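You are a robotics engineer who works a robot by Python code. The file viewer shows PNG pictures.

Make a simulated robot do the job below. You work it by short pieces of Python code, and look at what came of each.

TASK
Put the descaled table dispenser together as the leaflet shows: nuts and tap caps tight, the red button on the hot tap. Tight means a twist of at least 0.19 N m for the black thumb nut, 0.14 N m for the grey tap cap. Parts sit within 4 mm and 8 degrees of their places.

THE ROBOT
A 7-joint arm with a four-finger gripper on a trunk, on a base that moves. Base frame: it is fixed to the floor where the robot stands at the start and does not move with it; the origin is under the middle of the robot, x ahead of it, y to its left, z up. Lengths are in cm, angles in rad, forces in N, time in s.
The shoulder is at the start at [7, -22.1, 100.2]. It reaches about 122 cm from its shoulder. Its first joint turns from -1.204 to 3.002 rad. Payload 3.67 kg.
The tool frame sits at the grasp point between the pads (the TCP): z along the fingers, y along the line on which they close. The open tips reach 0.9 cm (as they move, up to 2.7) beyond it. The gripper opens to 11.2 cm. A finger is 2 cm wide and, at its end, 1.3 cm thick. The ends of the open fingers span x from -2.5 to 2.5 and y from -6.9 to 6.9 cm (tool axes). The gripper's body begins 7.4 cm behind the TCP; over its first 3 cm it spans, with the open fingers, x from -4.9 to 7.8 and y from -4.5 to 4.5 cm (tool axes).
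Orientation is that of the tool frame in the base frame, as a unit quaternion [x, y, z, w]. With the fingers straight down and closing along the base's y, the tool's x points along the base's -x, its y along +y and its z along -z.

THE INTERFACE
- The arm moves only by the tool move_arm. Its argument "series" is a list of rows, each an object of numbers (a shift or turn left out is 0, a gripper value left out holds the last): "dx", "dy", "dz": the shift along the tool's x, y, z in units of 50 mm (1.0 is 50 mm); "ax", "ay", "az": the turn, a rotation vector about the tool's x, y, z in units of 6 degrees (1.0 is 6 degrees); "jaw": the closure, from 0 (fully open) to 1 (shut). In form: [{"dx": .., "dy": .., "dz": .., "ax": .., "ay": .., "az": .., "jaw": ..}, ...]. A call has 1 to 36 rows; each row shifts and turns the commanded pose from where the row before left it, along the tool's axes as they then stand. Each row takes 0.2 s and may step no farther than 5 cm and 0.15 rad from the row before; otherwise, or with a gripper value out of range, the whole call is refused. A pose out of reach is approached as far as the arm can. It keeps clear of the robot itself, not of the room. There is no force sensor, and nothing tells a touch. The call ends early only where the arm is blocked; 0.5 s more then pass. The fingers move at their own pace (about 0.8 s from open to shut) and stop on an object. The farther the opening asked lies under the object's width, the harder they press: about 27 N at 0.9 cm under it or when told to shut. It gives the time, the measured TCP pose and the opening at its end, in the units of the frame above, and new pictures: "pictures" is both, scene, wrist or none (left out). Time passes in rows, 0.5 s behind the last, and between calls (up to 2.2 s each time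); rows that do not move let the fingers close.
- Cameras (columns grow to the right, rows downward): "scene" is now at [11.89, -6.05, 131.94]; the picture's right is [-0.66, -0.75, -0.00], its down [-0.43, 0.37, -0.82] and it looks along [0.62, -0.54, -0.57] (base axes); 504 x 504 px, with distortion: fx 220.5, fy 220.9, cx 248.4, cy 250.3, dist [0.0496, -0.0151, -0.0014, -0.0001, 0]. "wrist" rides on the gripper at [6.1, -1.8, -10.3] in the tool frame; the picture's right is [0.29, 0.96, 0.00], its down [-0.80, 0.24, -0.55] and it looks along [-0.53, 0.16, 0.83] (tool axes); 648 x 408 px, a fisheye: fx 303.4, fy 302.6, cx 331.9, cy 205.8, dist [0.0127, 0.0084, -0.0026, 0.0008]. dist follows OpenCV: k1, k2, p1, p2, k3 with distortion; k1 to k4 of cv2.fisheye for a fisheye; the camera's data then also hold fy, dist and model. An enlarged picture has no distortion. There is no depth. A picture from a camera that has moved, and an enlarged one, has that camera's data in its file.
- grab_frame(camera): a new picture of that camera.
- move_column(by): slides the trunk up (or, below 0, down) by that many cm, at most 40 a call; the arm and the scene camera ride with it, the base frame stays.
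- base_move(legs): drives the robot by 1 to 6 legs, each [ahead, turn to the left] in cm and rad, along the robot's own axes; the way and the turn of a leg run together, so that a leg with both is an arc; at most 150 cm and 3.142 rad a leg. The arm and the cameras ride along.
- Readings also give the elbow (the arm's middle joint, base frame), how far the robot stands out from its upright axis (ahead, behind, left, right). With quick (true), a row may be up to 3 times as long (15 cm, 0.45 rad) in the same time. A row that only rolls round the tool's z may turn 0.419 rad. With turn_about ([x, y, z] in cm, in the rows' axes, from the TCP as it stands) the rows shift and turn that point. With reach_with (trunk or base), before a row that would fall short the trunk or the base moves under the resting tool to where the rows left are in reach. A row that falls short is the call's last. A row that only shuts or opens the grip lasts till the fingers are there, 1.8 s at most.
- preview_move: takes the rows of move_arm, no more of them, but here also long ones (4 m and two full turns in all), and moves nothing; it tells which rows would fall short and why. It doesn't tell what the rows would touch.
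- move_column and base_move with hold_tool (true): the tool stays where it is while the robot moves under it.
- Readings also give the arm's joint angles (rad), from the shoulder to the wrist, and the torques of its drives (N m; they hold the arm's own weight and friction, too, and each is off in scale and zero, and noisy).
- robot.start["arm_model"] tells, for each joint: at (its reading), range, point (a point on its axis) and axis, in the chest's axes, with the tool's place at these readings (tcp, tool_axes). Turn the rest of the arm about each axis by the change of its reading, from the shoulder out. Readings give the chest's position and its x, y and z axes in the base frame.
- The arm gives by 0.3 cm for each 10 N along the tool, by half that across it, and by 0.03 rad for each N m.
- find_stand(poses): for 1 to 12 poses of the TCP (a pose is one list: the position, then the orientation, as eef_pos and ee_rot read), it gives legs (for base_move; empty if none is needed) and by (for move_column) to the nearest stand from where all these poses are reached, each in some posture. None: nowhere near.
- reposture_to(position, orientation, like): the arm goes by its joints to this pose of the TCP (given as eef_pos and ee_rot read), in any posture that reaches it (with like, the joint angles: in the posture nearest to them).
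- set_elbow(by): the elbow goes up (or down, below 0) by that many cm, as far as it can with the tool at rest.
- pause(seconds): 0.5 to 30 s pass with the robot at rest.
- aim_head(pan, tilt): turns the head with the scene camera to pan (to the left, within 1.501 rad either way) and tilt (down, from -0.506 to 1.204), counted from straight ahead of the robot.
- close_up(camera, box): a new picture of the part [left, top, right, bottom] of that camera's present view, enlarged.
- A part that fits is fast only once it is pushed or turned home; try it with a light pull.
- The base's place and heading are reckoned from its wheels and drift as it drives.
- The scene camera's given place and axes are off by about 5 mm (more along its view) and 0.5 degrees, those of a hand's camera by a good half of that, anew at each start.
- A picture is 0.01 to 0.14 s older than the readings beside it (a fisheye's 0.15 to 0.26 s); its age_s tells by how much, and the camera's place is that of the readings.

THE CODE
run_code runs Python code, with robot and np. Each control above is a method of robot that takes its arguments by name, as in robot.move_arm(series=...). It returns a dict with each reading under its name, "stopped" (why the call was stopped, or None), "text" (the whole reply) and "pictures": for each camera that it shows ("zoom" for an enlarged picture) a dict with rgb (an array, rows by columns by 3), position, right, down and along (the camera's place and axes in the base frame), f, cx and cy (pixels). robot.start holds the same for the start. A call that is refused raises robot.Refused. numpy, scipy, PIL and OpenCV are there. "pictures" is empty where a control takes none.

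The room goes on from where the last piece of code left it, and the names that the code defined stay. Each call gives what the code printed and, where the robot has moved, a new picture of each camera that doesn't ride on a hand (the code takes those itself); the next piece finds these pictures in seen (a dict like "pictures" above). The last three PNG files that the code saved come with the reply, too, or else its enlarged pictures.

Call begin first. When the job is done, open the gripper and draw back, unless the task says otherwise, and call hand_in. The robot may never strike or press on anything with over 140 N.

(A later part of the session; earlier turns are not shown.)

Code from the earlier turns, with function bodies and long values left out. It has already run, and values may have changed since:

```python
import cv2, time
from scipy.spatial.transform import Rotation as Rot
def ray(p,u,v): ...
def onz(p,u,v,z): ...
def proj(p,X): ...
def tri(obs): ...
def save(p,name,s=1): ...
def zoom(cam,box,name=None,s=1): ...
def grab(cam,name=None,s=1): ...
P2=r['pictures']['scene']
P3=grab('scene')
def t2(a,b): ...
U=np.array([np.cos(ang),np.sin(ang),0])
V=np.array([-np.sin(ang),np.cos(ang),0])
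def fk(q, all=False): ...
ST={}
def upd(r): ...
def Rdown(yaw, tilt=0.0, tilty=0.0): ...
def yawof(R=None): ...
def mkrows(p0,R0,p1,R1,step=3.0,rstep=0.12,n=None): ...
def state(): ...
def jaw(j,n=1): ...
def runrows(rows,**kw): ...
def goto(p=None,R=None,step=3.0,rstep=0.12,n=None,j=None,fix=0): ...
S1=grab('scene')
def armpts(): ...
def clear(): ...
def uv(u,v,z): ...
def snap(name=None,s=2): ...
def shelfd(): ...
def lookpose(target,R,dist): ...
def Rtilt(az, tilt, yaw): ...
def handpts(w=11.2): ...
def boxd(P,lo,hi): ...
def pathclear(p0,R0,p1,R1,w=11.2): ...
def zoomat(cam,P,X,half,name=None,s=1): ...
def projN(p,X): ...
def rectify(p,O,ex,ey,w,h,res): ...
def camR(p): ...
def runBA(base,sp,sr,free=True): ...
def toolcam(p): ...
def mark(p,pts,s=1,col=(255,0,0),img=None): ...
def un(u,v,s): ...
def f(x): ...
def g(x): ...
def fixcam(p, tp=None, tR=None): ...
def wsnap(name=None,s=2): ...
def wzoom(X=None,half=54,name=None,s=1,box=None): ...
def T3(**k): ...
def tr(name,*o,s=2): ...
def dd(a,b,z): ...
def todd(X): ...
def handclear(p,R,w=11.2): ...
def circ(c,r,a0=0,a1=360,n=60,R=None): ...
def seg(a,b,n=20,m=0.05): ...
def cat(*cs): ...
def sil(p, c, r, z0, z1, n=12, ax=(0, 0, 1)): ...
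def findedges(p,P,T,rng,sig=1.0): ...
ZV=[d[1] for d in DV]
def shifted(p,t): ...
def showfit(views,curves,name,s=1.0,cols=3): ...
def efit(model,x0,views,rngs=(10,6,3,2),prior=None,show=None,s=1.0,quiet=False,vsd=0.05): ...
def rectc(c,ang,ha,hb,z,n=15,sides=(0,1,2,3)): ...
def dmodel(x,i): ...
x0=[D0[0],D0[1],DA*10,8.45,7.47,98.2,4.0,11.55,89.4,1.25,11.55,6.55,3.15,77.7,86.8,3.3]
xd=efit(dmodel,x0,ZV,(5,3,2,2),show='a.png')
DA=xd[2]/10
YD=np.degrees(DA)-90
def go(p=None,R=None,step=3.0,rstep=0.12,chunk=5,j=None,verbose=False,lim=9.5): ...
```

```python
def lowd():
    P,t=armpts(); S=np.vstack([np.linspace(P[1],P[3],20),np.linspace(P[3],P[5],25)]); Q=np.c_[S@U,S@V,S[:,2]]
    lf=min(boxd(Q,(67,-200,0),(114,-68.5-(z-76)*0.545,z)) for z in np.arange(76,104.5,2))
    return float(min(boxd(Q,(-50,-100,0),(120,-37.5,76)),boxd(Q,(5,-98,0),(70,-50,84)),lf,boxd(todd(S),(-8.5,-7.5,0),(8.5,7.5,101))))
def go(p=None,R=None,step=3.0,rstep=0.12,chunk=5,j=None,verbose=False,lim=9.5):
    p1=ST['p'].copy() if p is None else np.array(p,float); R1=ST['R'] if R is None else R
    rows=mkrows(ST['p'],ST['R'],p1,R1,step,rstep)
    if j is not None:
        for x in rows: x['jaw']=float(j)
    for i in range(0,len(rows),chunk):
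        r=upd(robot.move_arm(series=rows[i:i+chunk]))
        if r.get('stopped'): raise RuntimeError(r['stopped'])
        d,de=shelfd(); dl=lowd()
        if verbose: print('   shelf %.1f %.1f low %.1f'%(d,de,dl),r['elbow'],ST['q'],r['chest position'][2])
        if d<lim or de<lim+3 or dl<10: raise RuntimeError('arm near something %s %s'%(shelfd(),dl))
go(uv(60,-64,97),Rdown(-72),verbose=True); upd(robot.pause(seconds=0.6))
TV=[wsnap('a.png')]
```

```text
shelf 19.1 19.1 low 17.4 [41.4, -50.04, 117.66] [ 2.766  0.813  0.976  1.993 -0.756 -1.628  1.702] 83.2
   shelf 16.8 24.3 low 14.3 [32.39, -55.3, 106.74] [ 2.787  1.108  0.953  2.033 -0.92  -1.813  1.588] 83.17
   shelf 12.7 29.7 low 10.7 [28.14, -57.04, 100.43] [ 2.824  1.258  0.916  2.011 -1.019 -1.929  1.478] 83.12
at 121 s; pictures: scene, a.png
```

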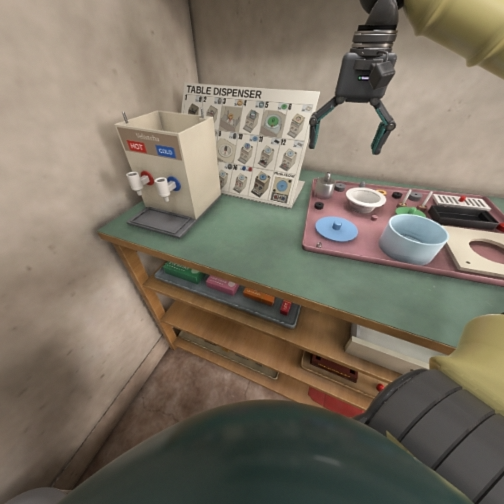

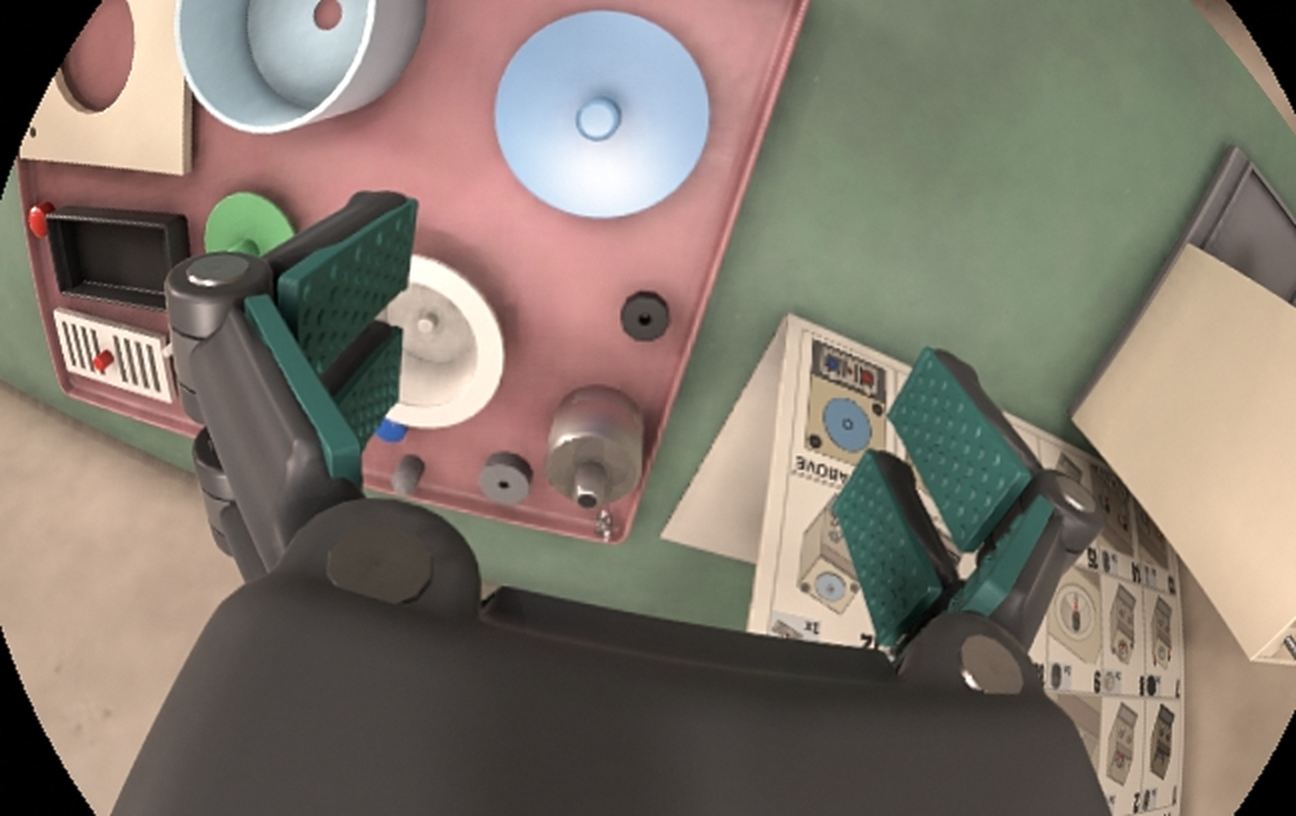

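```python
def armclr(Sh,E,Wr):
    S=np.vstack([np.linspace(Sh,E,16)[3:],np.linspace(E,Wr,20)]); rad=np.r_[np.linspace(7,7.5,13),np.linspace(7.5,6.3,4),np.linspace(6.2,5,16)]
    Q=np.c_[S@U,S@V,S[:,2]]
    def bd(Q,lo,hi): return np.linalg.norm(np.maximum(np.maximum(np.array(lo)-Q,Q-np.array(hi)),0),axis=1)
    d=[bd(Q,(-50,-100,128),(120,-74,180)),bd(Q,(-50,-100,0),(120,-37.5,76)),bd(Q,(5,-98,0),(70,-50,83)),bd(todd(S),(-8.5,-7.5,0),(8.5,7.5,101)),Q[:,1]+98]
    d+=[bd(Q,(67,-200,0),(114,-68.5-(z-76)*0.545,z)) for z in np.arange(76,104.5,3.5)]
    return float((np.min(d,0)-rad).min())
def elbowfix(thr=6.0,verbose=False):
    P,t=armpts(); Sh,E,Wr=P[1],P[3],P[5]; c0=armclr(Sh,E,Wr)
    if c0>=thr: return c0
    ax=(Wr-Sh)/np.linalg.norm(Wr-Sh); best=(c0,0,E)
    for dg in sorted(np.arange(-30,31,3),key=abs):
        E2=Sh+Rot.from_rotvec(ax*np.radians(dg)).apply(E-Sh); c=min(armclr(Sh,E2,Wr),thr+4)
        path=min(armclr(Sh,Sh+Rot.from_rotvec(ax*np.radians(dg*k)).apply(E-Sh),Wr) for k in(0.3,0.6))
        if c>best[0]+0.3 and path>c0-0.5: best=(c,dg,E2)
    if best[0]>c0+1 and abs(best[2][2]-E[2])>1:
        upd(robot.set_elbow(by=float(best[2][2]-E[2]))); P,t=armpts(); c1=armclr(P[1],P[3],P[5])
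        if verbose: print('   elbow by %.1f: clr %.1f -> %.1f'%(best[2][2]-E[2],c0,c1))
        return c1
    return c0
def go(p=None,R=None,step=3.0,rstep=0.12,chunk=4,j=None,verbose=False,lim=3.0):
    p1=ST['p'].copy() if p is None else np.array(p,float); R1=ST['R'] if R is None else R
    rows=mkrows(ST['p'],ST['R'],p1,R1,step,rstep)
    if j is not None:
        for x in rows: x['jaw']=float(j)
    cm=99
    for i in range(0,len(rows),chunk):
        r=upd(robot.move_arm(series=rows[i:i+chunk]))
        if r.get('stopped'): raise RuntimeError(r['stopped'])
        c=elbowfix(verbose=verbose); cm=min(cm,c)
        if verbose: print('   clr %.1f'%c,ST['r']['elbow'],ST['q'],r['chest position'][2])
        if c<lim: raise RuntimeError('arm near something %.1f'%c)
    return cm
upd(robot.move_column(by=9,hold_tool=True)); state(); print(elbowfix(verbose=True))
for u,v,z in [(48,-68,96),(33,-70,96),(22,-72,96),(24,-84,92),(40,-84,92),(55,-83,92)]:
    print(go(uv(u,v,z),Rdown(-72),verbose=True)); upd(robot.pause(seconds=0.5)); W=wsnap(); W['Z']=wzoom(box=[200,0,460,260]); TV.append(W)
save(np.vstack([np.hstack([TV[i]['rgb'],TV[i+1]['rgb']]) for i in(1,3,5)]),'a.png')
```

```text
t 123.2 p [ 71.91 -50.53  96.74] yaw -72.18 zaxis [ 0.003  0.    -1.   ] w 11.17 
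  q [ 2.758  1.354  0.873  2.133 -1.129 -1.85   1.501] tq [ 18.93 -32.81  15.33  -8.63   0.19   0.07  -0.27] elbow [26.76, -57.9, 104.15] chest [49.75, 11.89, 91.94]
8.625448077653427
   elbow by 3.7: clr 5.1 -> 5.1
   clr 5.1 [22.63, -57.9, 96.76] [ 2.943  1.517  0.768  2.136 -1.194 -2.011  1.422] 91.99
   elbow by 3.7: clr 5.1 -> 5.1
   clr 5.1 [22.63, -57.9, 96.76] [ 2.944  1.518  0.768  2.136 -1.194 -2.012  1.422] 91.99
5.061677136910045
   elbow by 3.7: clr 5.1 -> 5.1
   clr 5.1 [22.63, -57.9, 96.76] [ 2.944  1.518  0.768  2.136 -1.194 -2.012  1.422] 91.99
   elbow by 3.7: clr 5.1 -> 5.1
   clr 5.1 [22.63, -57.9, 96.76] [ 2.944  1.518  0.77   2.135 -1.194 -2.012  1.421] 91.99
5.061677136910045
   elbow by 3.7: clr 5.0 -> 5.0
   clr 5.0 [22.49, -57.71, 96.47] [ 2.944  1.52   0.768  2.135 -1.196 -2.014  1.419] 91.99
   elbow by 3.7: clr 4.8 -> 4.8
   clr 4.8 [22.63, -57.55, 96.7] [ 2.946  1.525  0.77   2.133 -1.194 -2.012  1.417] 91.99
   elbow by 3.7: clr 4.8 -> 4.8
   clr 4.8 [22.63, -57.55, 96.7] [ 2.946  1.525  0.77   2.133 -1.194 -2.012  1.417] 91.99
4.810562374929286
   elbow by 3.7: clr 4.7 -> 4.7
   clr 4.7 [22.63, -57.55, 96.7] [ 2.946  1.527  0.77   2.133 -1.196 -2.012  1.417] 91.99
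   elbow by 3.7: clr 4.8 -> 4.8
   clr 4.8 [22.63, -57.55, 96.7] [ 2.944  1.525  0.77   2.131 -1.197 -2.012  1.415] 91.99
   elbow by 3.7: clr 4.7 -> 4.7
   clr 4.7 [22.58, -57.56, 96.43] [ 2.944  1.527  0.77   2.131 -1.199 -2.012  1.414] 91.99
4.723857546336954
   elbow by 3.7: clr 4.6 -> 4.6
   clr 4.6 [22.62, -57.64, 96.14] [ 2.943  1.529  0.768  2.126 -1.203 -2.012  1.407] 91.99
   elbow by 3.7: clr 4.5 -> 4.5
   clr 4.5 [22.28, -57.77, 95.96] [ 2.943  1.532  0.768  2.124 -1.215 -2.011  1.4  ] 91.99
4.53733672416899
   clr 6.1 [24.17, -58.63, 98.2] [ 2.717  1.478  0.838  1.918 -1.337 -1.92   1.19 ] 92.37
   clr 7.0 [26.13, -58.89, 99.83] [ 2.632  1.424  0.843  1.792 -1.363 -1.864  1.082] 92.09
6.123024442526842
at 142 s; pictures: scene, a.png
```

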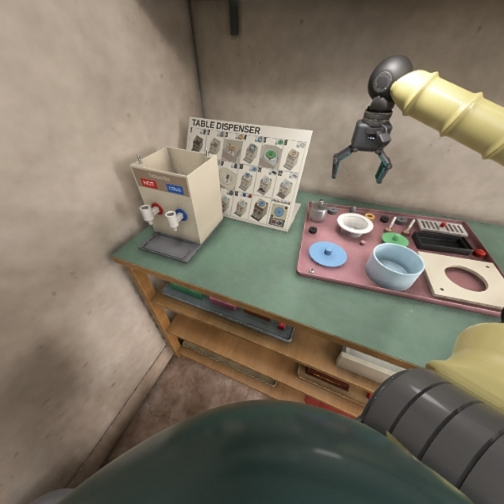

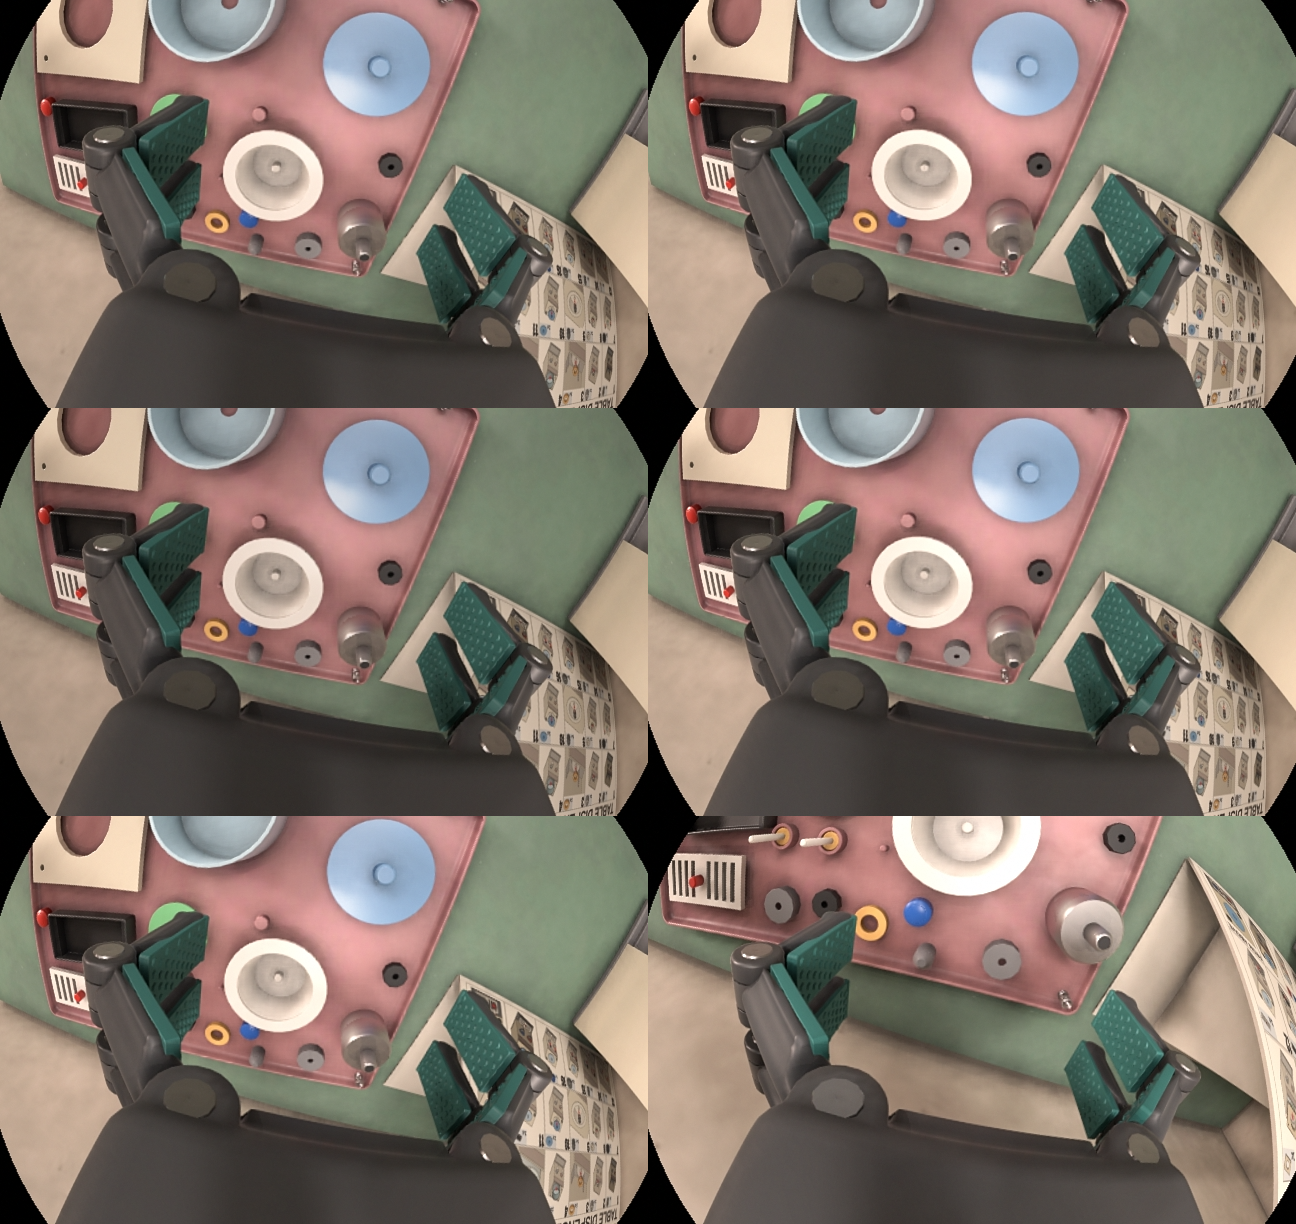

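```python
def go(p=None,R=None,step=3.0,rstep=0.12,chunk=4,j=None,verbose=False,lim=3.0):
    p1=ST['p'].copy() if p is None else np.array(p,float); R1=ST['R'] if R is None else R
    p0,R0=ST['p'].copy(),ST['R'].copy()
    rows=mkrows(p0,R0,p1,R1,step,rstep)
    if j is not None:
        for x in rows: x['jaw']=float(j)
    cm=99
    for i in range(0,len(rows),chunk):
        r=upd(robot.move_arm(series=rows[i:i+chunk]))
        if r.get('stopped'): raise RuntimeError(r['stopped'])
        exp=p0+(p1-p0)*min(i+chunk,len(rows))/len(rows)
        if 'short' in r['text'] or np.linalg.norm(exp-ST['p'])>1.0: print(r['text']); raise RuntimeError('fell short')
        c=elbowfix(verbose=verbose); cm=min(cm,c)
        if verbose: print('   clr %.1f'%c,ST['r']['elbow'],ST['q'],r['chest position'][2])
        if c<lim: raise RuntimeError('arm near something %.1f'%c)
    return cm
go(uv(58,-62,98),Rdown(-72),verbose=True)
go(uv(78,-47,104),Rdown(-50),verbose=True)
r=upd(robot.base_move(legs=[[4.5,0],[0,-0.53]])); state(); print(r['robot x, y, heading'],r['stands out'])
r=upd(robot.aim_head(pan=0.1,tilt=0.6))
```

```text
clr 5.8 [25.41, -58.6, 99.87] [ 2.712  1.435  0.878  2.002 -1.257 -1.916  1.316] 92.16
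   clr 9.1 [26.3, -58.26, 102.96] [ 2.738  1.386  0.96   2.173 -1.1   -1.908  1.55 ] 92.2
   clr 11.6 [33.12, -57.25, 112.7] [ 2.681  1.155  1.009  2.169 -0.97  -1.74   1.524] 92.17
   clr 6.8 [41.63, -54.32, 120.66] [ 2.611  0.925  1.089  2.112 -0.876 -1.625  1.463] 92.22
   clr 6.5 [44.11, -53.42, 122.36] [ 2.604  0.869  1.101  2.089 -0.853 -1.602  1.442] 92.22
t 151.3 p [ 62.54 -45.21 104.17] yaw -82.13 zaxis [ 0.001  0.004 -1.   ] w 11.17 
  q [ 2.597  0.869  1.112  2.086 -0.853 -1.607  1.445] tq [ 26.07 -16.31  13.19 -12.71   0.06   0.19  -0.23] elbow [14.61, -42.94, 122.14] chest [53.66, 9.62, 92.13]
[53.6, 9.67, -1.065] [57.8, 28.0, 30.0, 68.8]
at 153 s; pictures: scene
```

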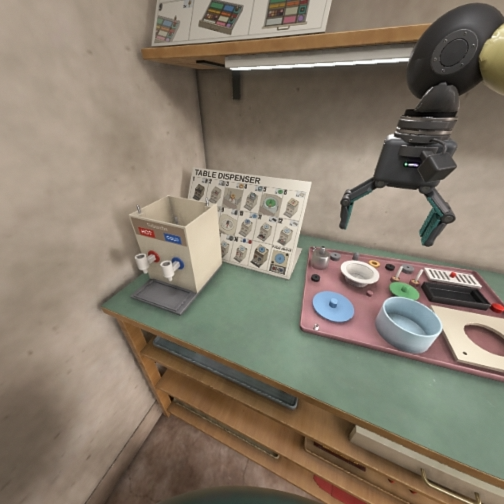

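```python
go(dd(-12,14,107),Rdown(YD),verbose=True)
DV2=[]
for p,R in [(dd(0,9,106),Rdown(YD)),(dd(0,-2,106),Rdown(YD)),(dd(-6,2,106),Rdown(-20))]:
    print(pathclear(ST['p'],ST['R'],p,R))
    print(go(p,R)); upd(robot.pause(seconds=0.6)); W=wsnap(); DV2.append((W,wzoom(dd(0,2,92),150))); print(ST['q'],shelfd(),ST['r']['elbow'])
def dm2(x,i,sides=[(0,1,3),(1,2,3),(0,1,2)],taps=(0,2),ring=(0,1,2)):
    c=np.array([x[0],x[1],0]);an=x[2]/10;e1=np.array([np.cos(an),np.sin(an),0]);e2=np.array([-np.sin(an),np.cos(an),0]);Z=np.array([0,0,1.]);c=c+Z*x[3]
    cs=[rectc(c,an,xd[3],xd[4],xd[5]+x[3],25,sides=sides[i])]
    if i in taps:
        for s_ in(-1,1): cs.append(circ(c+s_*xd[6]*e1+xd[7]*e2+xd[8]*Z,xd[9],n=30))
    if i in ring: cs+= [circ(c+xd[14]*Z,xd[15],n=40)]
    return cat(*cs)
ZV2=[d[1] for d in DV2]
showfit(ZV2,[dm2([*xd[:3],0],i)[0] for i in range(3)],'a.png')
```

```text
clr 15.9 [24.42, -42.58, 128.02] [ 2.574  0.649  1.169  2.037 -0.766 -1.503  1.529] 92.09
   clr 19.1 [35.4, -41.2, 131.74] [ 2.541  0.429  1.241  1.932 -0.707 -1.442  1.593] 92.12
   clr 19.8 [46.27, -38.11, 133.38] [ 2.513  0.213  1.295  1.773 -0.665 -1.424  1.621] 92.13
   clr 20.1 [48.75, -37.3, 133.32] [ 2.505  0.162  1.312  1.728 -0.658 -1.424  1.623] 92.11
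{'disp': 4.7, 'tap': 15.0, 'leaf': 28.7, 'shelf': 19.6, 'wall': 11.1, 'tray': 23.8}
19.850051998526524
[ 2.409 -0.061  1.283  1.382 -0.688 -1.48   1.532] (np.float64(24.61265958098221), np.float64(26.93824640731369)) [60.67, -35.01, 129.83]
{'disp': 4.7, 'tap': 15.1, 'leaf': 19.0, 'shelf': 8.6, 'wall': 10.7, 'tray': 30.8}
9.262602614256544
[ 2.318 -0.065  1.229  1.192 -0.747 -1.553  1.384] (np.float64(13.872966488242263), np.float64(23.860195001856738)) [62.5, -37.66, 126.33]
{'disp': 4.7, 'tap': 15.0, 'leaf': 18.1, 'shelf': 8.8, 'wall': 10.8, 'tray': 27.4}
10.921671655785211
[ 2.255  0.093  1.405  1.431 -0.883 -1.583  0.572] (np.float64(17.376910437192485), np.float64(19.738258680327906)) [56.15, -43.28, 124.93]
at 166 s; pictures: scene, a.png
```

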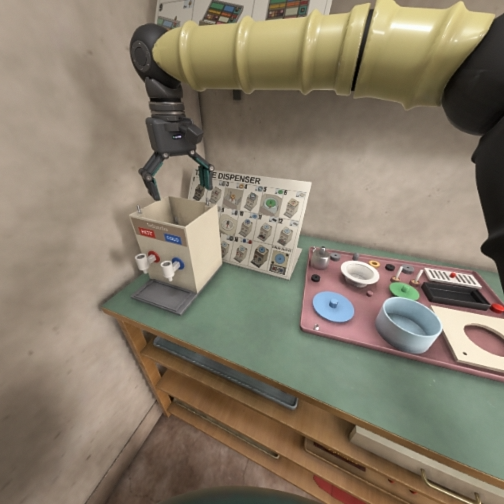

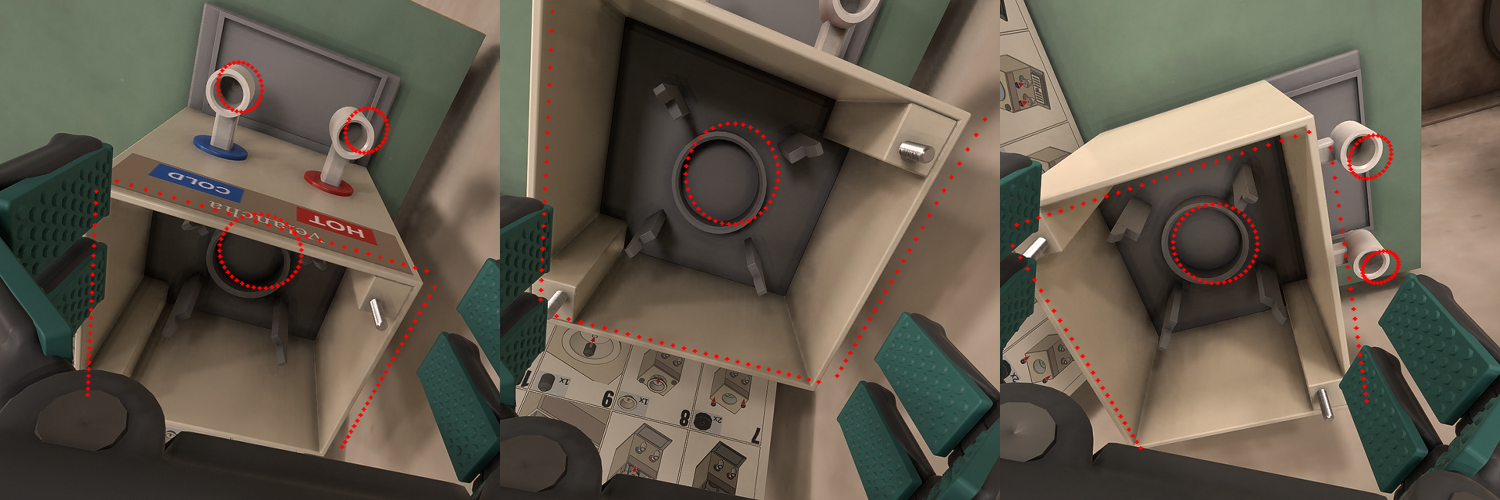

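```python
c0=dd(-0.68,-0.38,0)
x2=efit(dm2,[c0[0],c0[1],xd[2]-0.05,0],ZV2,(8,5,3,2,2),show='b.png'); print(ST['vs'],np.degrees(x2[2]/10))
D0=np.array([x2[0],x2[1],0]); DA=x2[2]/10; YD=np.degrees(DA)-90
go(uv(80,-52,106),Rdown(-60))
TV=[]
for u,v,z in [(58,-64,97),(44,-66,96),(30,-68,96),(19,-70,94),(22,-84,91),(37,-84,91),(54,-84,92)]:
    print(go(uv(u,v,z),Rdown(-72)),ST['r']['elbow'],ST['q']); upd(robot.pause(seconds=0.5)); W=wsnap(); W['Z']=wzoom(box=[200,0,460,260]); TV.append(W)
save(np.vstack([np.hstack([TV[i]['rgb'],TV[i+1]['rgb']]) for i in(1,3,5)]),'a.png')
```

```text
fit [109.742 -36.841   2.288   0.016] n 425 med|r| 0.28 inl 0.82 vshift 0.080
[[ 0.044  0.008  0.032]
 [ 0.036  0.023 -0.042]
 [-0.08  -0.031  0.01 ]] 13.107104247592119
8.141982825300854 [21.86, -47.21, 121.32] [ 2.438  0.756  1.073  1.991 -0.962 -1.484  1.241]
7.601887275465884 [9.76, -44.54, 115.2] [ 2.517  1.016  0.988  2.054 -1.051 -1.599  1.093]
6.5809103106169715 [0.78, -41.13, 106.83] [ 2.595  1.26   0.939  2.018 -1.166 -1.778  0.895]
7.311840041974076 [-3.49, -37.87, 100.24] [ 2.653  1.421  0.895  1.943 -1.292 -1.887  0.702]
9.25481989387687 [4.64, -44.19, 107.23] [ 2.426  1.183  0.883  1.642 -1.269 -1.676  0.562]
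9.196819140288994 [12.99, -48.31, 112.49] [ 2.337  0.979  0.929  1.682 -1.175 -1.56   0.754]
7.13175895586434 [26.16, -52.07, 116.83] [ 2.25   0.714  1.002  1.597 -1.077 -1.489  0.902]
at 187 s; pictures: scene, b.png, a.png
```

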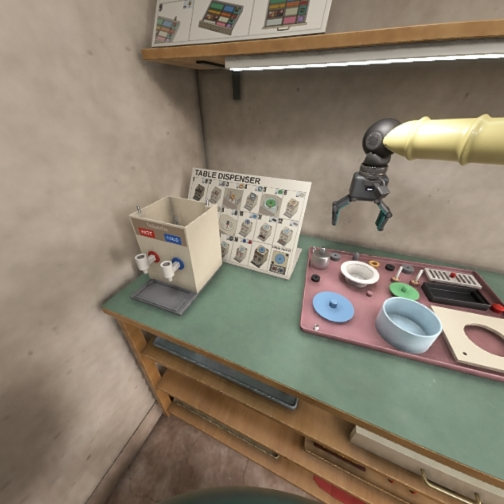

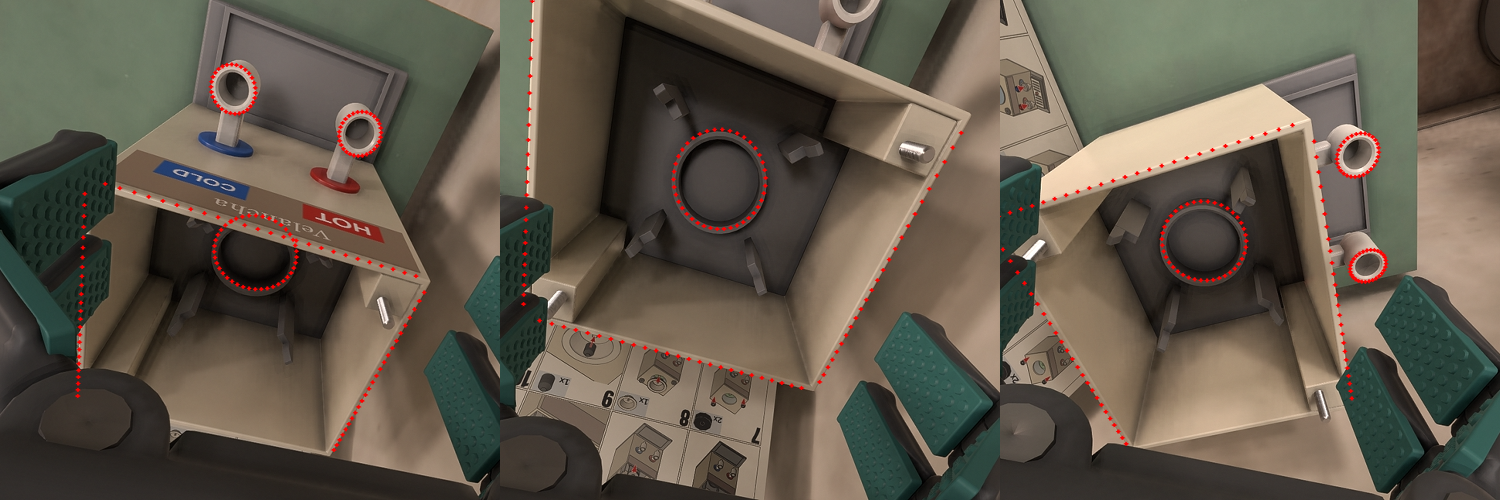

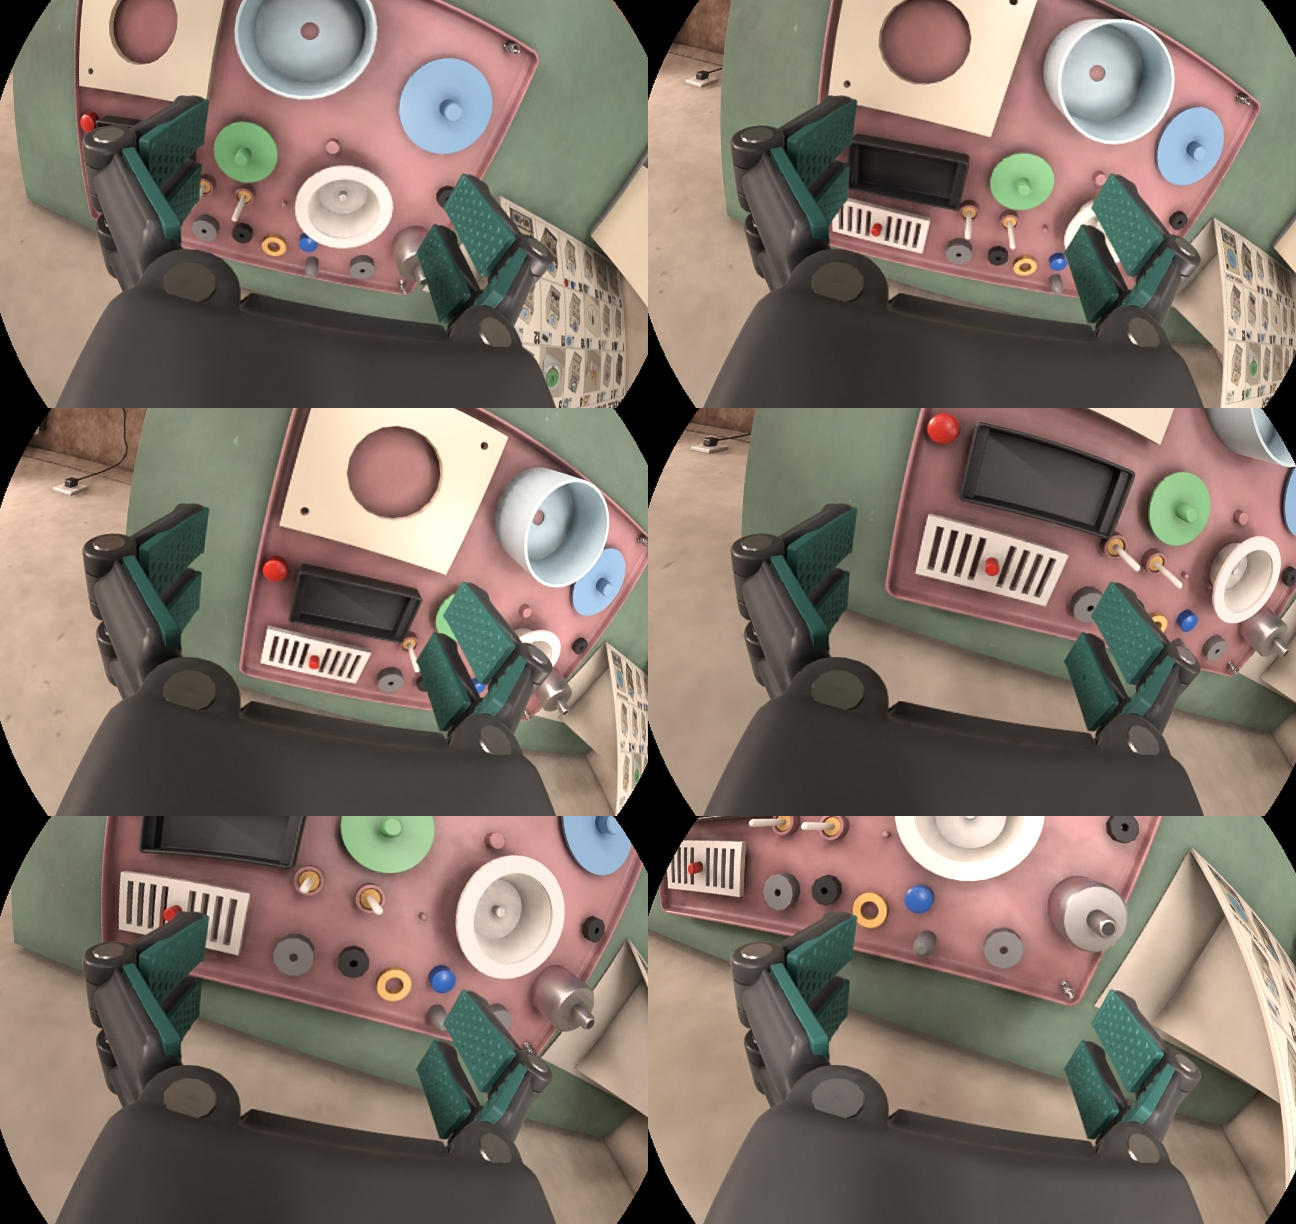

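```python
def mo(u,v): return (TV[1+2*(v//408)+(u//648)],u%648,v%408)
PT={}
for n,o in dict(hot_tip=[(1107,927),(588,1022),(1283,651),(564,709)],capA=[(1003,950),(362,270),(1217,650)],capB=[(779,892),(293,958),(204,230),(958,253),(391,683)],
 nutA=[(1125,827),(596,930),(1179,220),(581,647)],nutB=[(825,890),(353,962),(242,233),(998,256)],ring=[(870,910),(394,985),(273,246),(1025,266)],blue=[(919,899),(442,980),(1187,621),(1058,262)],
 probe=[(922,946),(438,1020),(311,270)],springB=[(1068,993),(404,287),(1232,670)],springA=[(515,48),(1245,99)],red=[(943,429),(273,570),(87,123)],
 grille=[(991,568),(313,663),(876,231),(692,868)],green=[(392,828),(241,157),(1023,189),(1191,515)],lid=[(453,111),(1201,151),(607,586)],coldhole=[(310,31),(1097,73),(538,517)],
 funnelpin=[(343,196),(499,912)],stem1=[(1138,569),(969,237),(310,884),(751,823)],stem2=[(1180,585),(1013,247),(236,220),(380,911),(804,828)],
 plateH1=[(91,71),(847,84),(304,511)],plateH2=[(1013,2),(484,446)],plateC1=[(191,99),(991,136),(446,573),(1161,444)],plateC2=[(280,526),(80,87)],
 drip1=[(975,424),(297,566)],drip2=[(1134,474),(420,597),(969,154)],drip3=[(1115,538),(403,640),(963,207),(298,865)],drip4=[(960,500),(290,613),(141,851)],peg=[(332,147),(1100,179),(1241,518),(495,841)]).items():
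    X,r=tri([mo(*a) for a in o]); PT[n]=X; print(n,X,'uv %.1f %.1f'%(X@U,X@V),r.round(2))
# side view of the tray from the head
upd(robot.aim_head(pan=-0.1,tilt=0.6)); S=grab('scene')
c=proj(S,PT['hot_tip']); zoom('scene',[c[0]-20,c[1]-25,c[0]+64,c[1]+59],'a.png',2)
Z=wzoom(PT['hot_tip']-[0,0,3],70,'b.png',1.5); HZ=[Z]
```

```text
hot_tip [ 76.631 -64.905  83.01 ] uv 61.7 -79.2 [0.07 0.16 0.09 0.16]
capA [ 73.339 -71.983  77.617] uv 57.1 -85.5 [0.1  0.07 0.09]
capB [ 52.654 -78.487  77.405] uv 35.5 -87.6 [0.06 0.07 0.05 0.14 0.09]
nutA [ 74.688 -56.954  77.364] uv 61.5 -71.0 [0.02 0.13 0.14 0.02]
nutB [ 57.111 -75.973  77.32 ] uv 40.4 -86.0 [0.06 0.03 0.07 0.03]
ring [ 61.595 -75.682  76.944] uv 44.8 -86.7 [0.03 0.05 0.06 0.06]
blue [ 64.889 -72.491  77.004] uv 48.7 -84.2 [0.02 0.05 0.03 0.04]
probe [ 67.362 -75.633  77.92 ] uv 50.5 -87.8 [0.07 0.15 0.19]
springB [ 81.357 -71.873  77.139] uv 64.9 -87.0 [0.11 0.14 0.13]
springA [ 68.452 -39.287  76.957] uv 59.0 -52.5 [0.05 0.05]
red [ 32.43  -73.246  77.254] uv 16.8 -78.3 [0.17 0.15 0.05]
grille [ 41.866 -80.176  78.859] uv 24.6 -87.0 [0.07 0.15 0.08 0.05]
green [ 52.507 -65.48   79.231] uv 38.0 -74.8 [0.07 0.16 0.15 0.13]
lid [ 67.14  -48.983  78.159] uv 55.7 -61.7 [0.16 0.15 0.21]
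coldhole [ 51.433 -51.45   76.284] uv 39.8 -60.9 [0.01 0.1  0.1 ]
funnelpin [ 64.508 -64.214  77.081] uv 50.0 -76.0 [0.03 0.03]
stem1 [ 50.279 -72.225  81.867] uv 34.4 -81.0 [0.15 0.08 0.37 0.16]
stem2 [ 55.055 -70.791  81.728] uv 39.4 -80.6 [0.11 0.1  0.19 0.11 0.15]
plateH1 [ 31.546 -66.323  77.811] uv 17.3 -71.4 [0.01 0.06 0.07]
plateH2 [ 40.523 -51.429  77.922] uv 29.1 -58.6 [0.1 0.1]
plateC1 [ 45.809 -62.92   79.105] uv 32.0 -71.0 [0.74 0.46 0.15 0.62]
plateC2 [ 30.505 -68.763  77.884] uv 15.8 -73.5 [0.1 0.1]
drip1 [ 34.239 -71.624  76.813] uv 18.9 -77.1 [0.13 0.13]
drip2 [ 46.296 -66.533  77.65 ] uv 31.7 -74.6 [0.37 0.23 0.5 ]
drip3 [ 48.848 -71.819  78.013] uv 33.1 -80.3 [0.24 0.32 0.1  0.13]
drip4 [ 36.526 -77.035  77.348] uv 20.0 -82.9 [0.37 0.38 0.28]
peg [ 59.963 -60.04   76.965] uv 46.4 -71.0 [0.04 0.06 0.03 0.07]
at 188 s; pictures: scene, a.png, b.png
```

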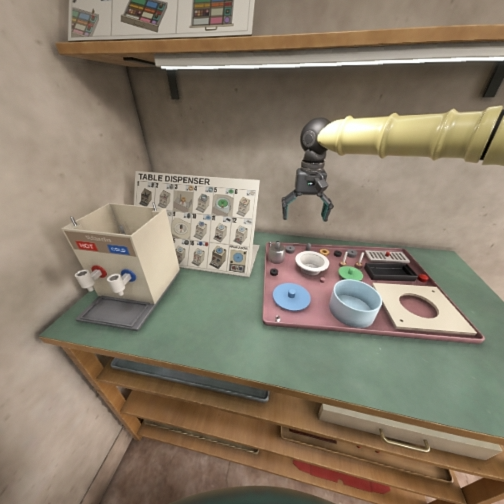

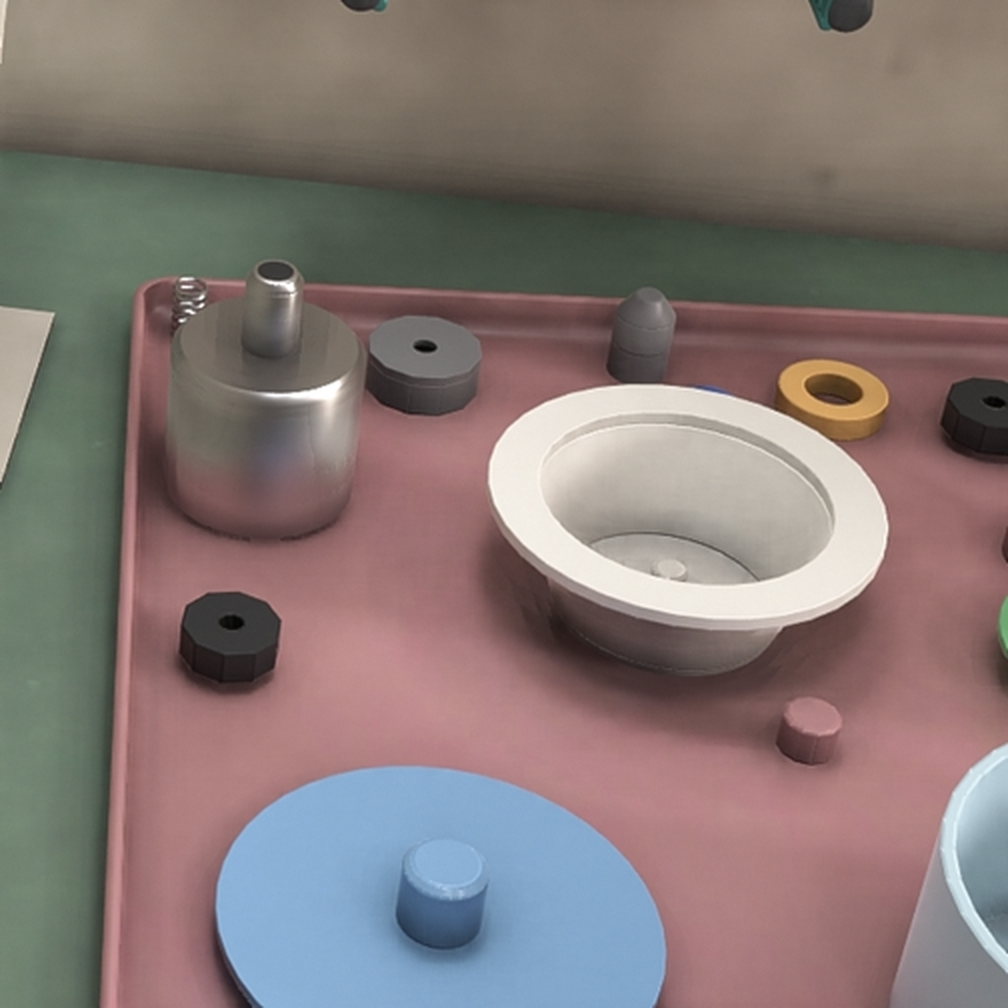

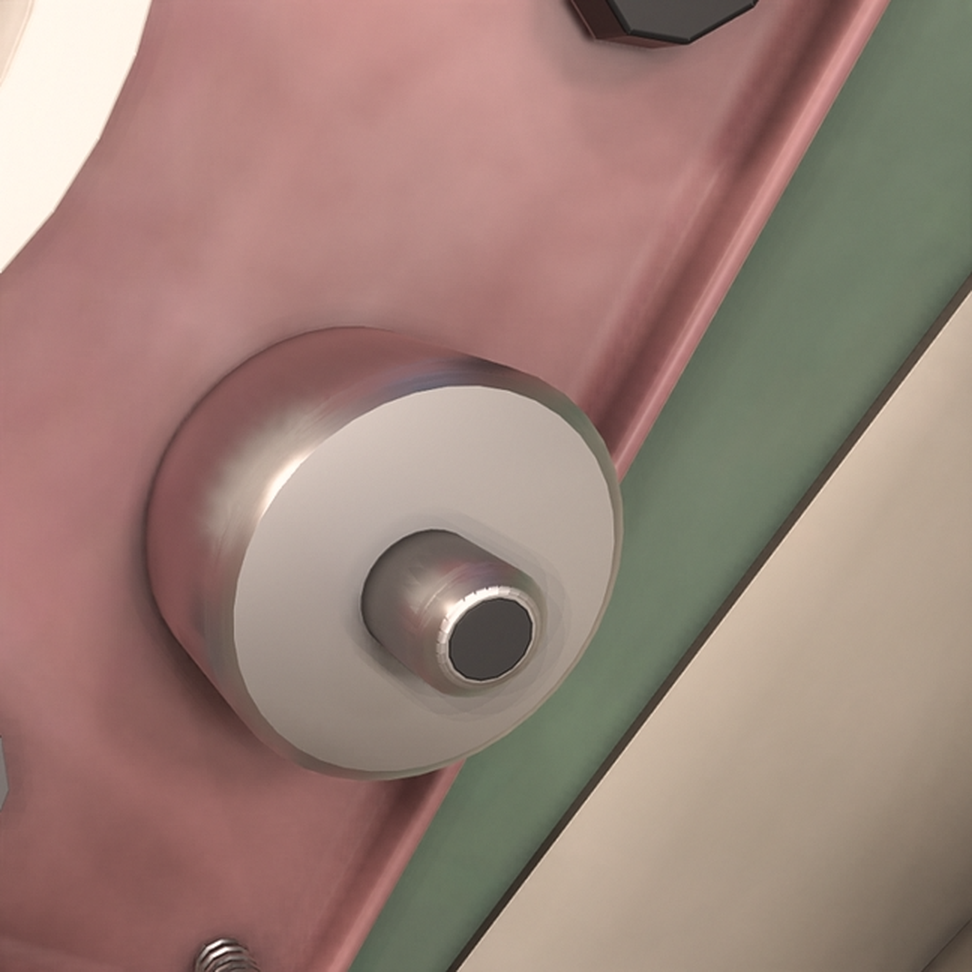

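```python
def rawrow(d=(0,0,0),a=(0,0,0),j=None):
    r=dict(dx=d[0]/5,dy=d[1]/5,dz=d[2]/5,ax=a[0]/6,ay=a[1]/6,az=a[2]/6)
    if j is not None: r['jaw']=j
    return {k:float(v) for k,v in r.items()}
box=[240,30,348,138]
def g_(z): return cv2.cvtColor(z['rgb'],cv2.COLOR_RGB2GRAY).astype(np.float32)
Zr=wzoom(box=box); p00=ST['p'].copy(); R00=ST['R'].copy(); win=cv2.createHanningWindow((648,648),cv2.CV_32F)
dist=np.linalg.norm(PT['probe']-Zr['position']); print(dist,Zr['f'])
for seq in [[(0,0,0)],[(0,0,0)],[(2,0,0),(-2,0,0)],[(-2,0,0),(2,0,0)],[(0,2,0),(0,-2,0)],[(0,-2,0),(0,2,0)],[(0,0,2),(0,0,-2)],[(0,0,-1),(0,0,1)],[(0.05,0,0)],[(0.05,0,0)],[(-0.1,0,0)],[(0,0.05,0)],[(0,0.05,0)],[(0,-0.1,0)]]:
    for d in seq: upd(robot.move_arm(series=[rawrow(d)]))
    Z=wzoom(box=box); sh,_=cv2.phaseCorrelate(g_(Zr),g_(Z),win)
    upd(robot.pause(seconds=0.8)); Z2=wzoom(box=box); sh2,_=cv2.phaseCorrelate(g_(Zr),g_(Z2),win)
    print(seq,'img cm',np.array(sh)*dist/Zr['f'],np.array(sh2)*dist/Zr['f'],'read',R00.T@(ST['p']-p00),Rot.from_matrix(R00.T@ST['R']).as_rotvec()*1000,'tq',ST['tq'][[0,1,3,6]])
```

```text
26.519108970993727 1449.0
[(0, 0, 0)] img cm [-0.004 -0.   ] [ 0.045 -0.017] read [-0.029 -0.041  0.04 ] [0. 0. 0.] tq [ 42.27 -11.23  -9.98  -0.26]
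[(0, 0, 0)] img cm [ 0.045 -0.018] [ 0.044 -0.019] read [-0.029 -0.041  0.04 ] [0. 0. 0.] tq [ 41.91 -11.38 -10.08  -0.24]
[(2, 0, 0), (-2, 0, 0)] img cm [0.203 0.01 ] [ 0.217 -0.008] read [-0.077 -0.215 -0.01 ] [0. 0. 0.] tq [ 42.15 -11.23  -9.94  -0.24]
[(-2, 0, 0), (2, 0, 0)] img cm [ 0.229 -0.098] [0.219 0.079] read [-0.093 -0.294 -0.12 ] [0. 0. 0.] tq [ 41.84 -11.73 -10.09  -0.26]
[(0, 2, 0), (0, -2, 0)] img cm [0.27  0.046] [0.282 0.059] read [ 0.018 -0.247  0.19 ] [-0.002 -0.     1.62 ] tq [ 41.73 -11.9  -10.    -0.25]
[(0, -2, 0), (0, 2, 0)] img cm [0.599 0.337] [0.393 0.229] read [-0.052 -0.449  0.08 ] [-0.002 -0.     1.62 ] tq [ 41.88 -11.2  -10.16  -0.25]
[(0, 0, 2), (0, 0, -2)] img cm [0.366 0.338] [0.333 0.29 ] read [ 0.148 -0.288 -0.009] [-0.002 -0.     1.62 ] tq [ 41.48 -11.55 -10.14  -0.25]
[(0, 0, -1), (0, 0, 1)] img cm [0.369 0.001] [0.298 0.078] read [-0.042 -0.288 -0.09 ] [-0.002 -0.     1.62 ] tq [ 42.32 -11.42 -10.2   -0.26]
[(0.05, 0, 0)] img cm [0.304 0.068] [0.23  0.163] read [ 0.05  -0.184  0.01 ] [-0.002 -0.     1.62 ] tq [ 41.54 -11.32  -9.99  -0.23]
[(0.05, 0, 0)] img cm [0.231 0.166] [0.229 0.165] read [ 0.05  -0.184  0.01 ] [-0.002 -0.     1.62 ] tq [ 41.92 -11.84 -10.03  -0.24]
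[(-0.1, 0, 0)] img cm [0.229 0.164] [0.218 0.157] read [-0.086 -0.155  0.02 ] [-0.002 -0.     1.62 ] tq [ 42.37 -10.87 -10.39  -0.28]
[(0, 0.05, 0)] img cm [0.258 0.137] [0.182 0.092] read [-0.108 -0.151  0.06 ] [-0.002 -0.     1.62 ] tq [ 41.96 -11.14  -9.97  -0.22]
[(0, 0.05, 0)] img cm [0.133 0.032] [0.101 0.021] read [-0.058 -0.145  0.24 ] [-0.002 -0.     1.62 ] tq [ 42.18 -11.05 -10.07  -0.25]
[(0, -0.1, 0)] img cm [0.102 0.021] [ 0.168 -0.01 ] read [-0.168 -0.161 -0.08 ] [-0.002 -0.     1.62 ] tq [ 41.84 -11.77  -9.88  -0.26]
at 211 s; pictures: scene, 355_zoom.png, 357_zoom.png, 359_zoom.png
```

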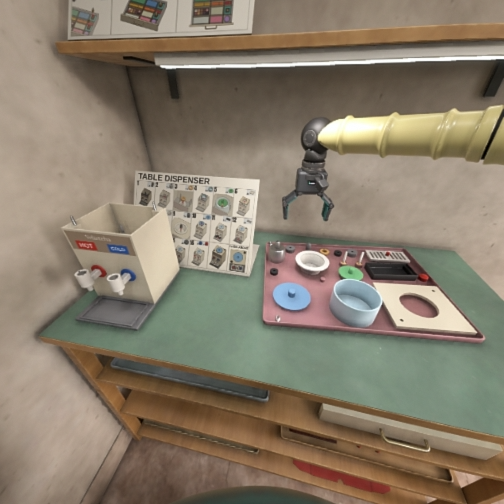

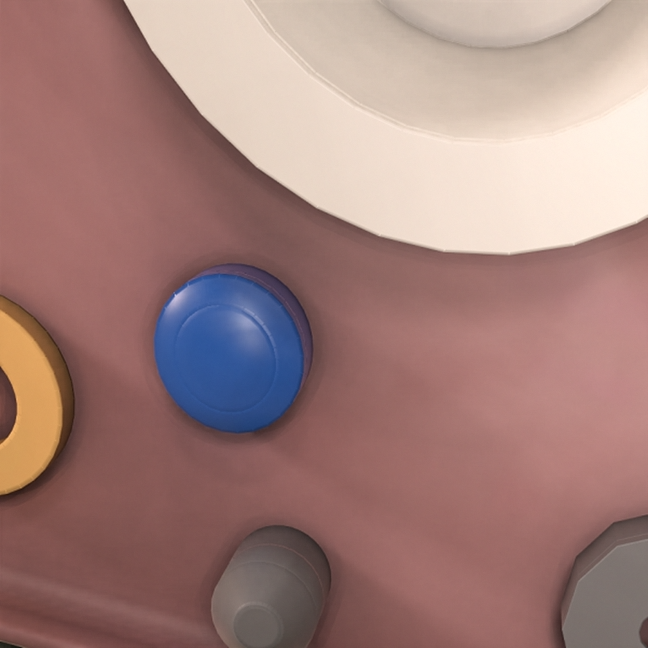

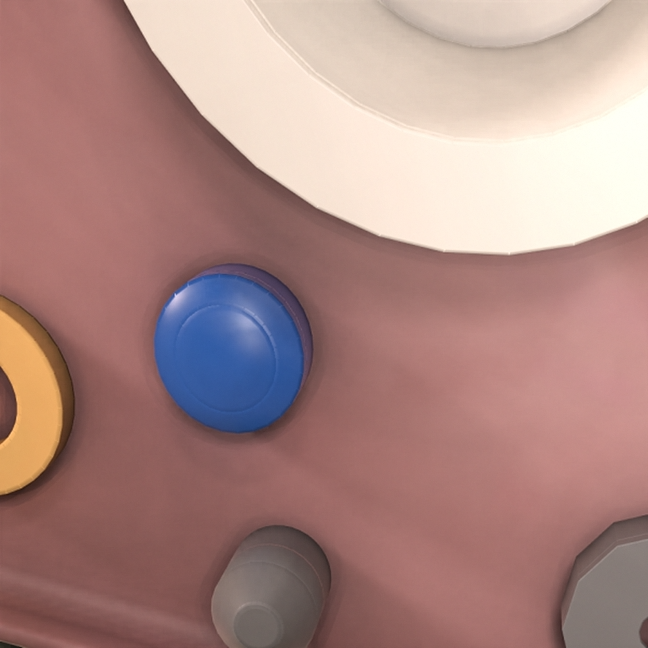

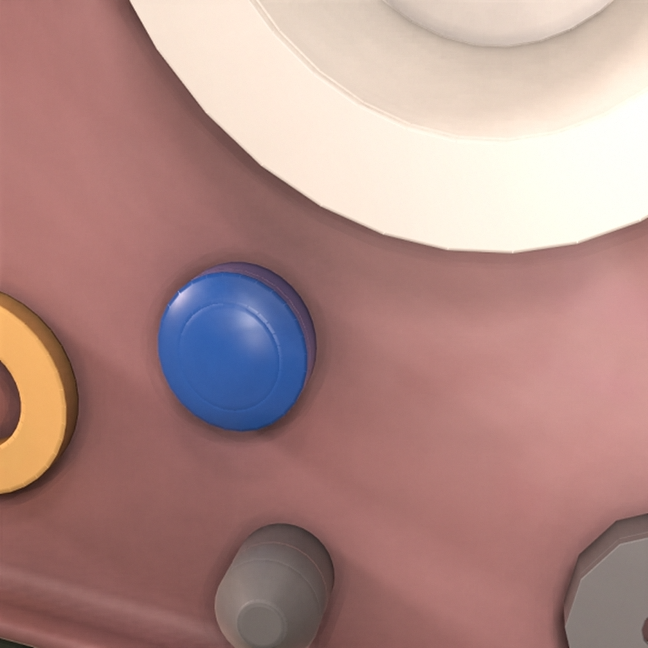

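```python
def settle(t=0.8): return upd(robot.pause(seconds=t))
def ext(w): return 2.7-(5.25-np.sqrt(5.25**2-(w/2-1.65)**2))
def J(w): return float(np.clip(1-w/11.2,0,1))
go(uv(58,-72,93),Rdown(-72)); settle(); W=wsnap('a.png'); HZ.append(wzoom(PT['hot_tip']-[0,0,3],70))
S=grab('scene'); SZ=zoom('scene',[210,170,320,280],'b.png',2)
t=PT['hot_tip']
def hm(x,i):
    p=HZ[i]; c=[x[0],x[1]]; az=np.degrees(np.arctan2(p['position'][1]-x[1],p['position'][0]-x[0]))
    return cat(circ([*c,x[2]],x[3],n=24),circ([*c,x[4]],x[5],az-120,az+120,n=40),circ([*c,x[4]],x[6],az-80,az+80,n=14),circ([*c,x[7]],x[8],az-70,az+70,n=25),sil(p,c,x[8],77,80.3,8))
x0=[t[0],t[1],83.05,0.45,80.8,2.45,0.75,76.45,2.65]
showfit(HZ,[hm(x0,i)[0] for i in range(2)],'c.png')
```

```text
at 214 s; pictures: scene, a.png, b.png, c.png
```

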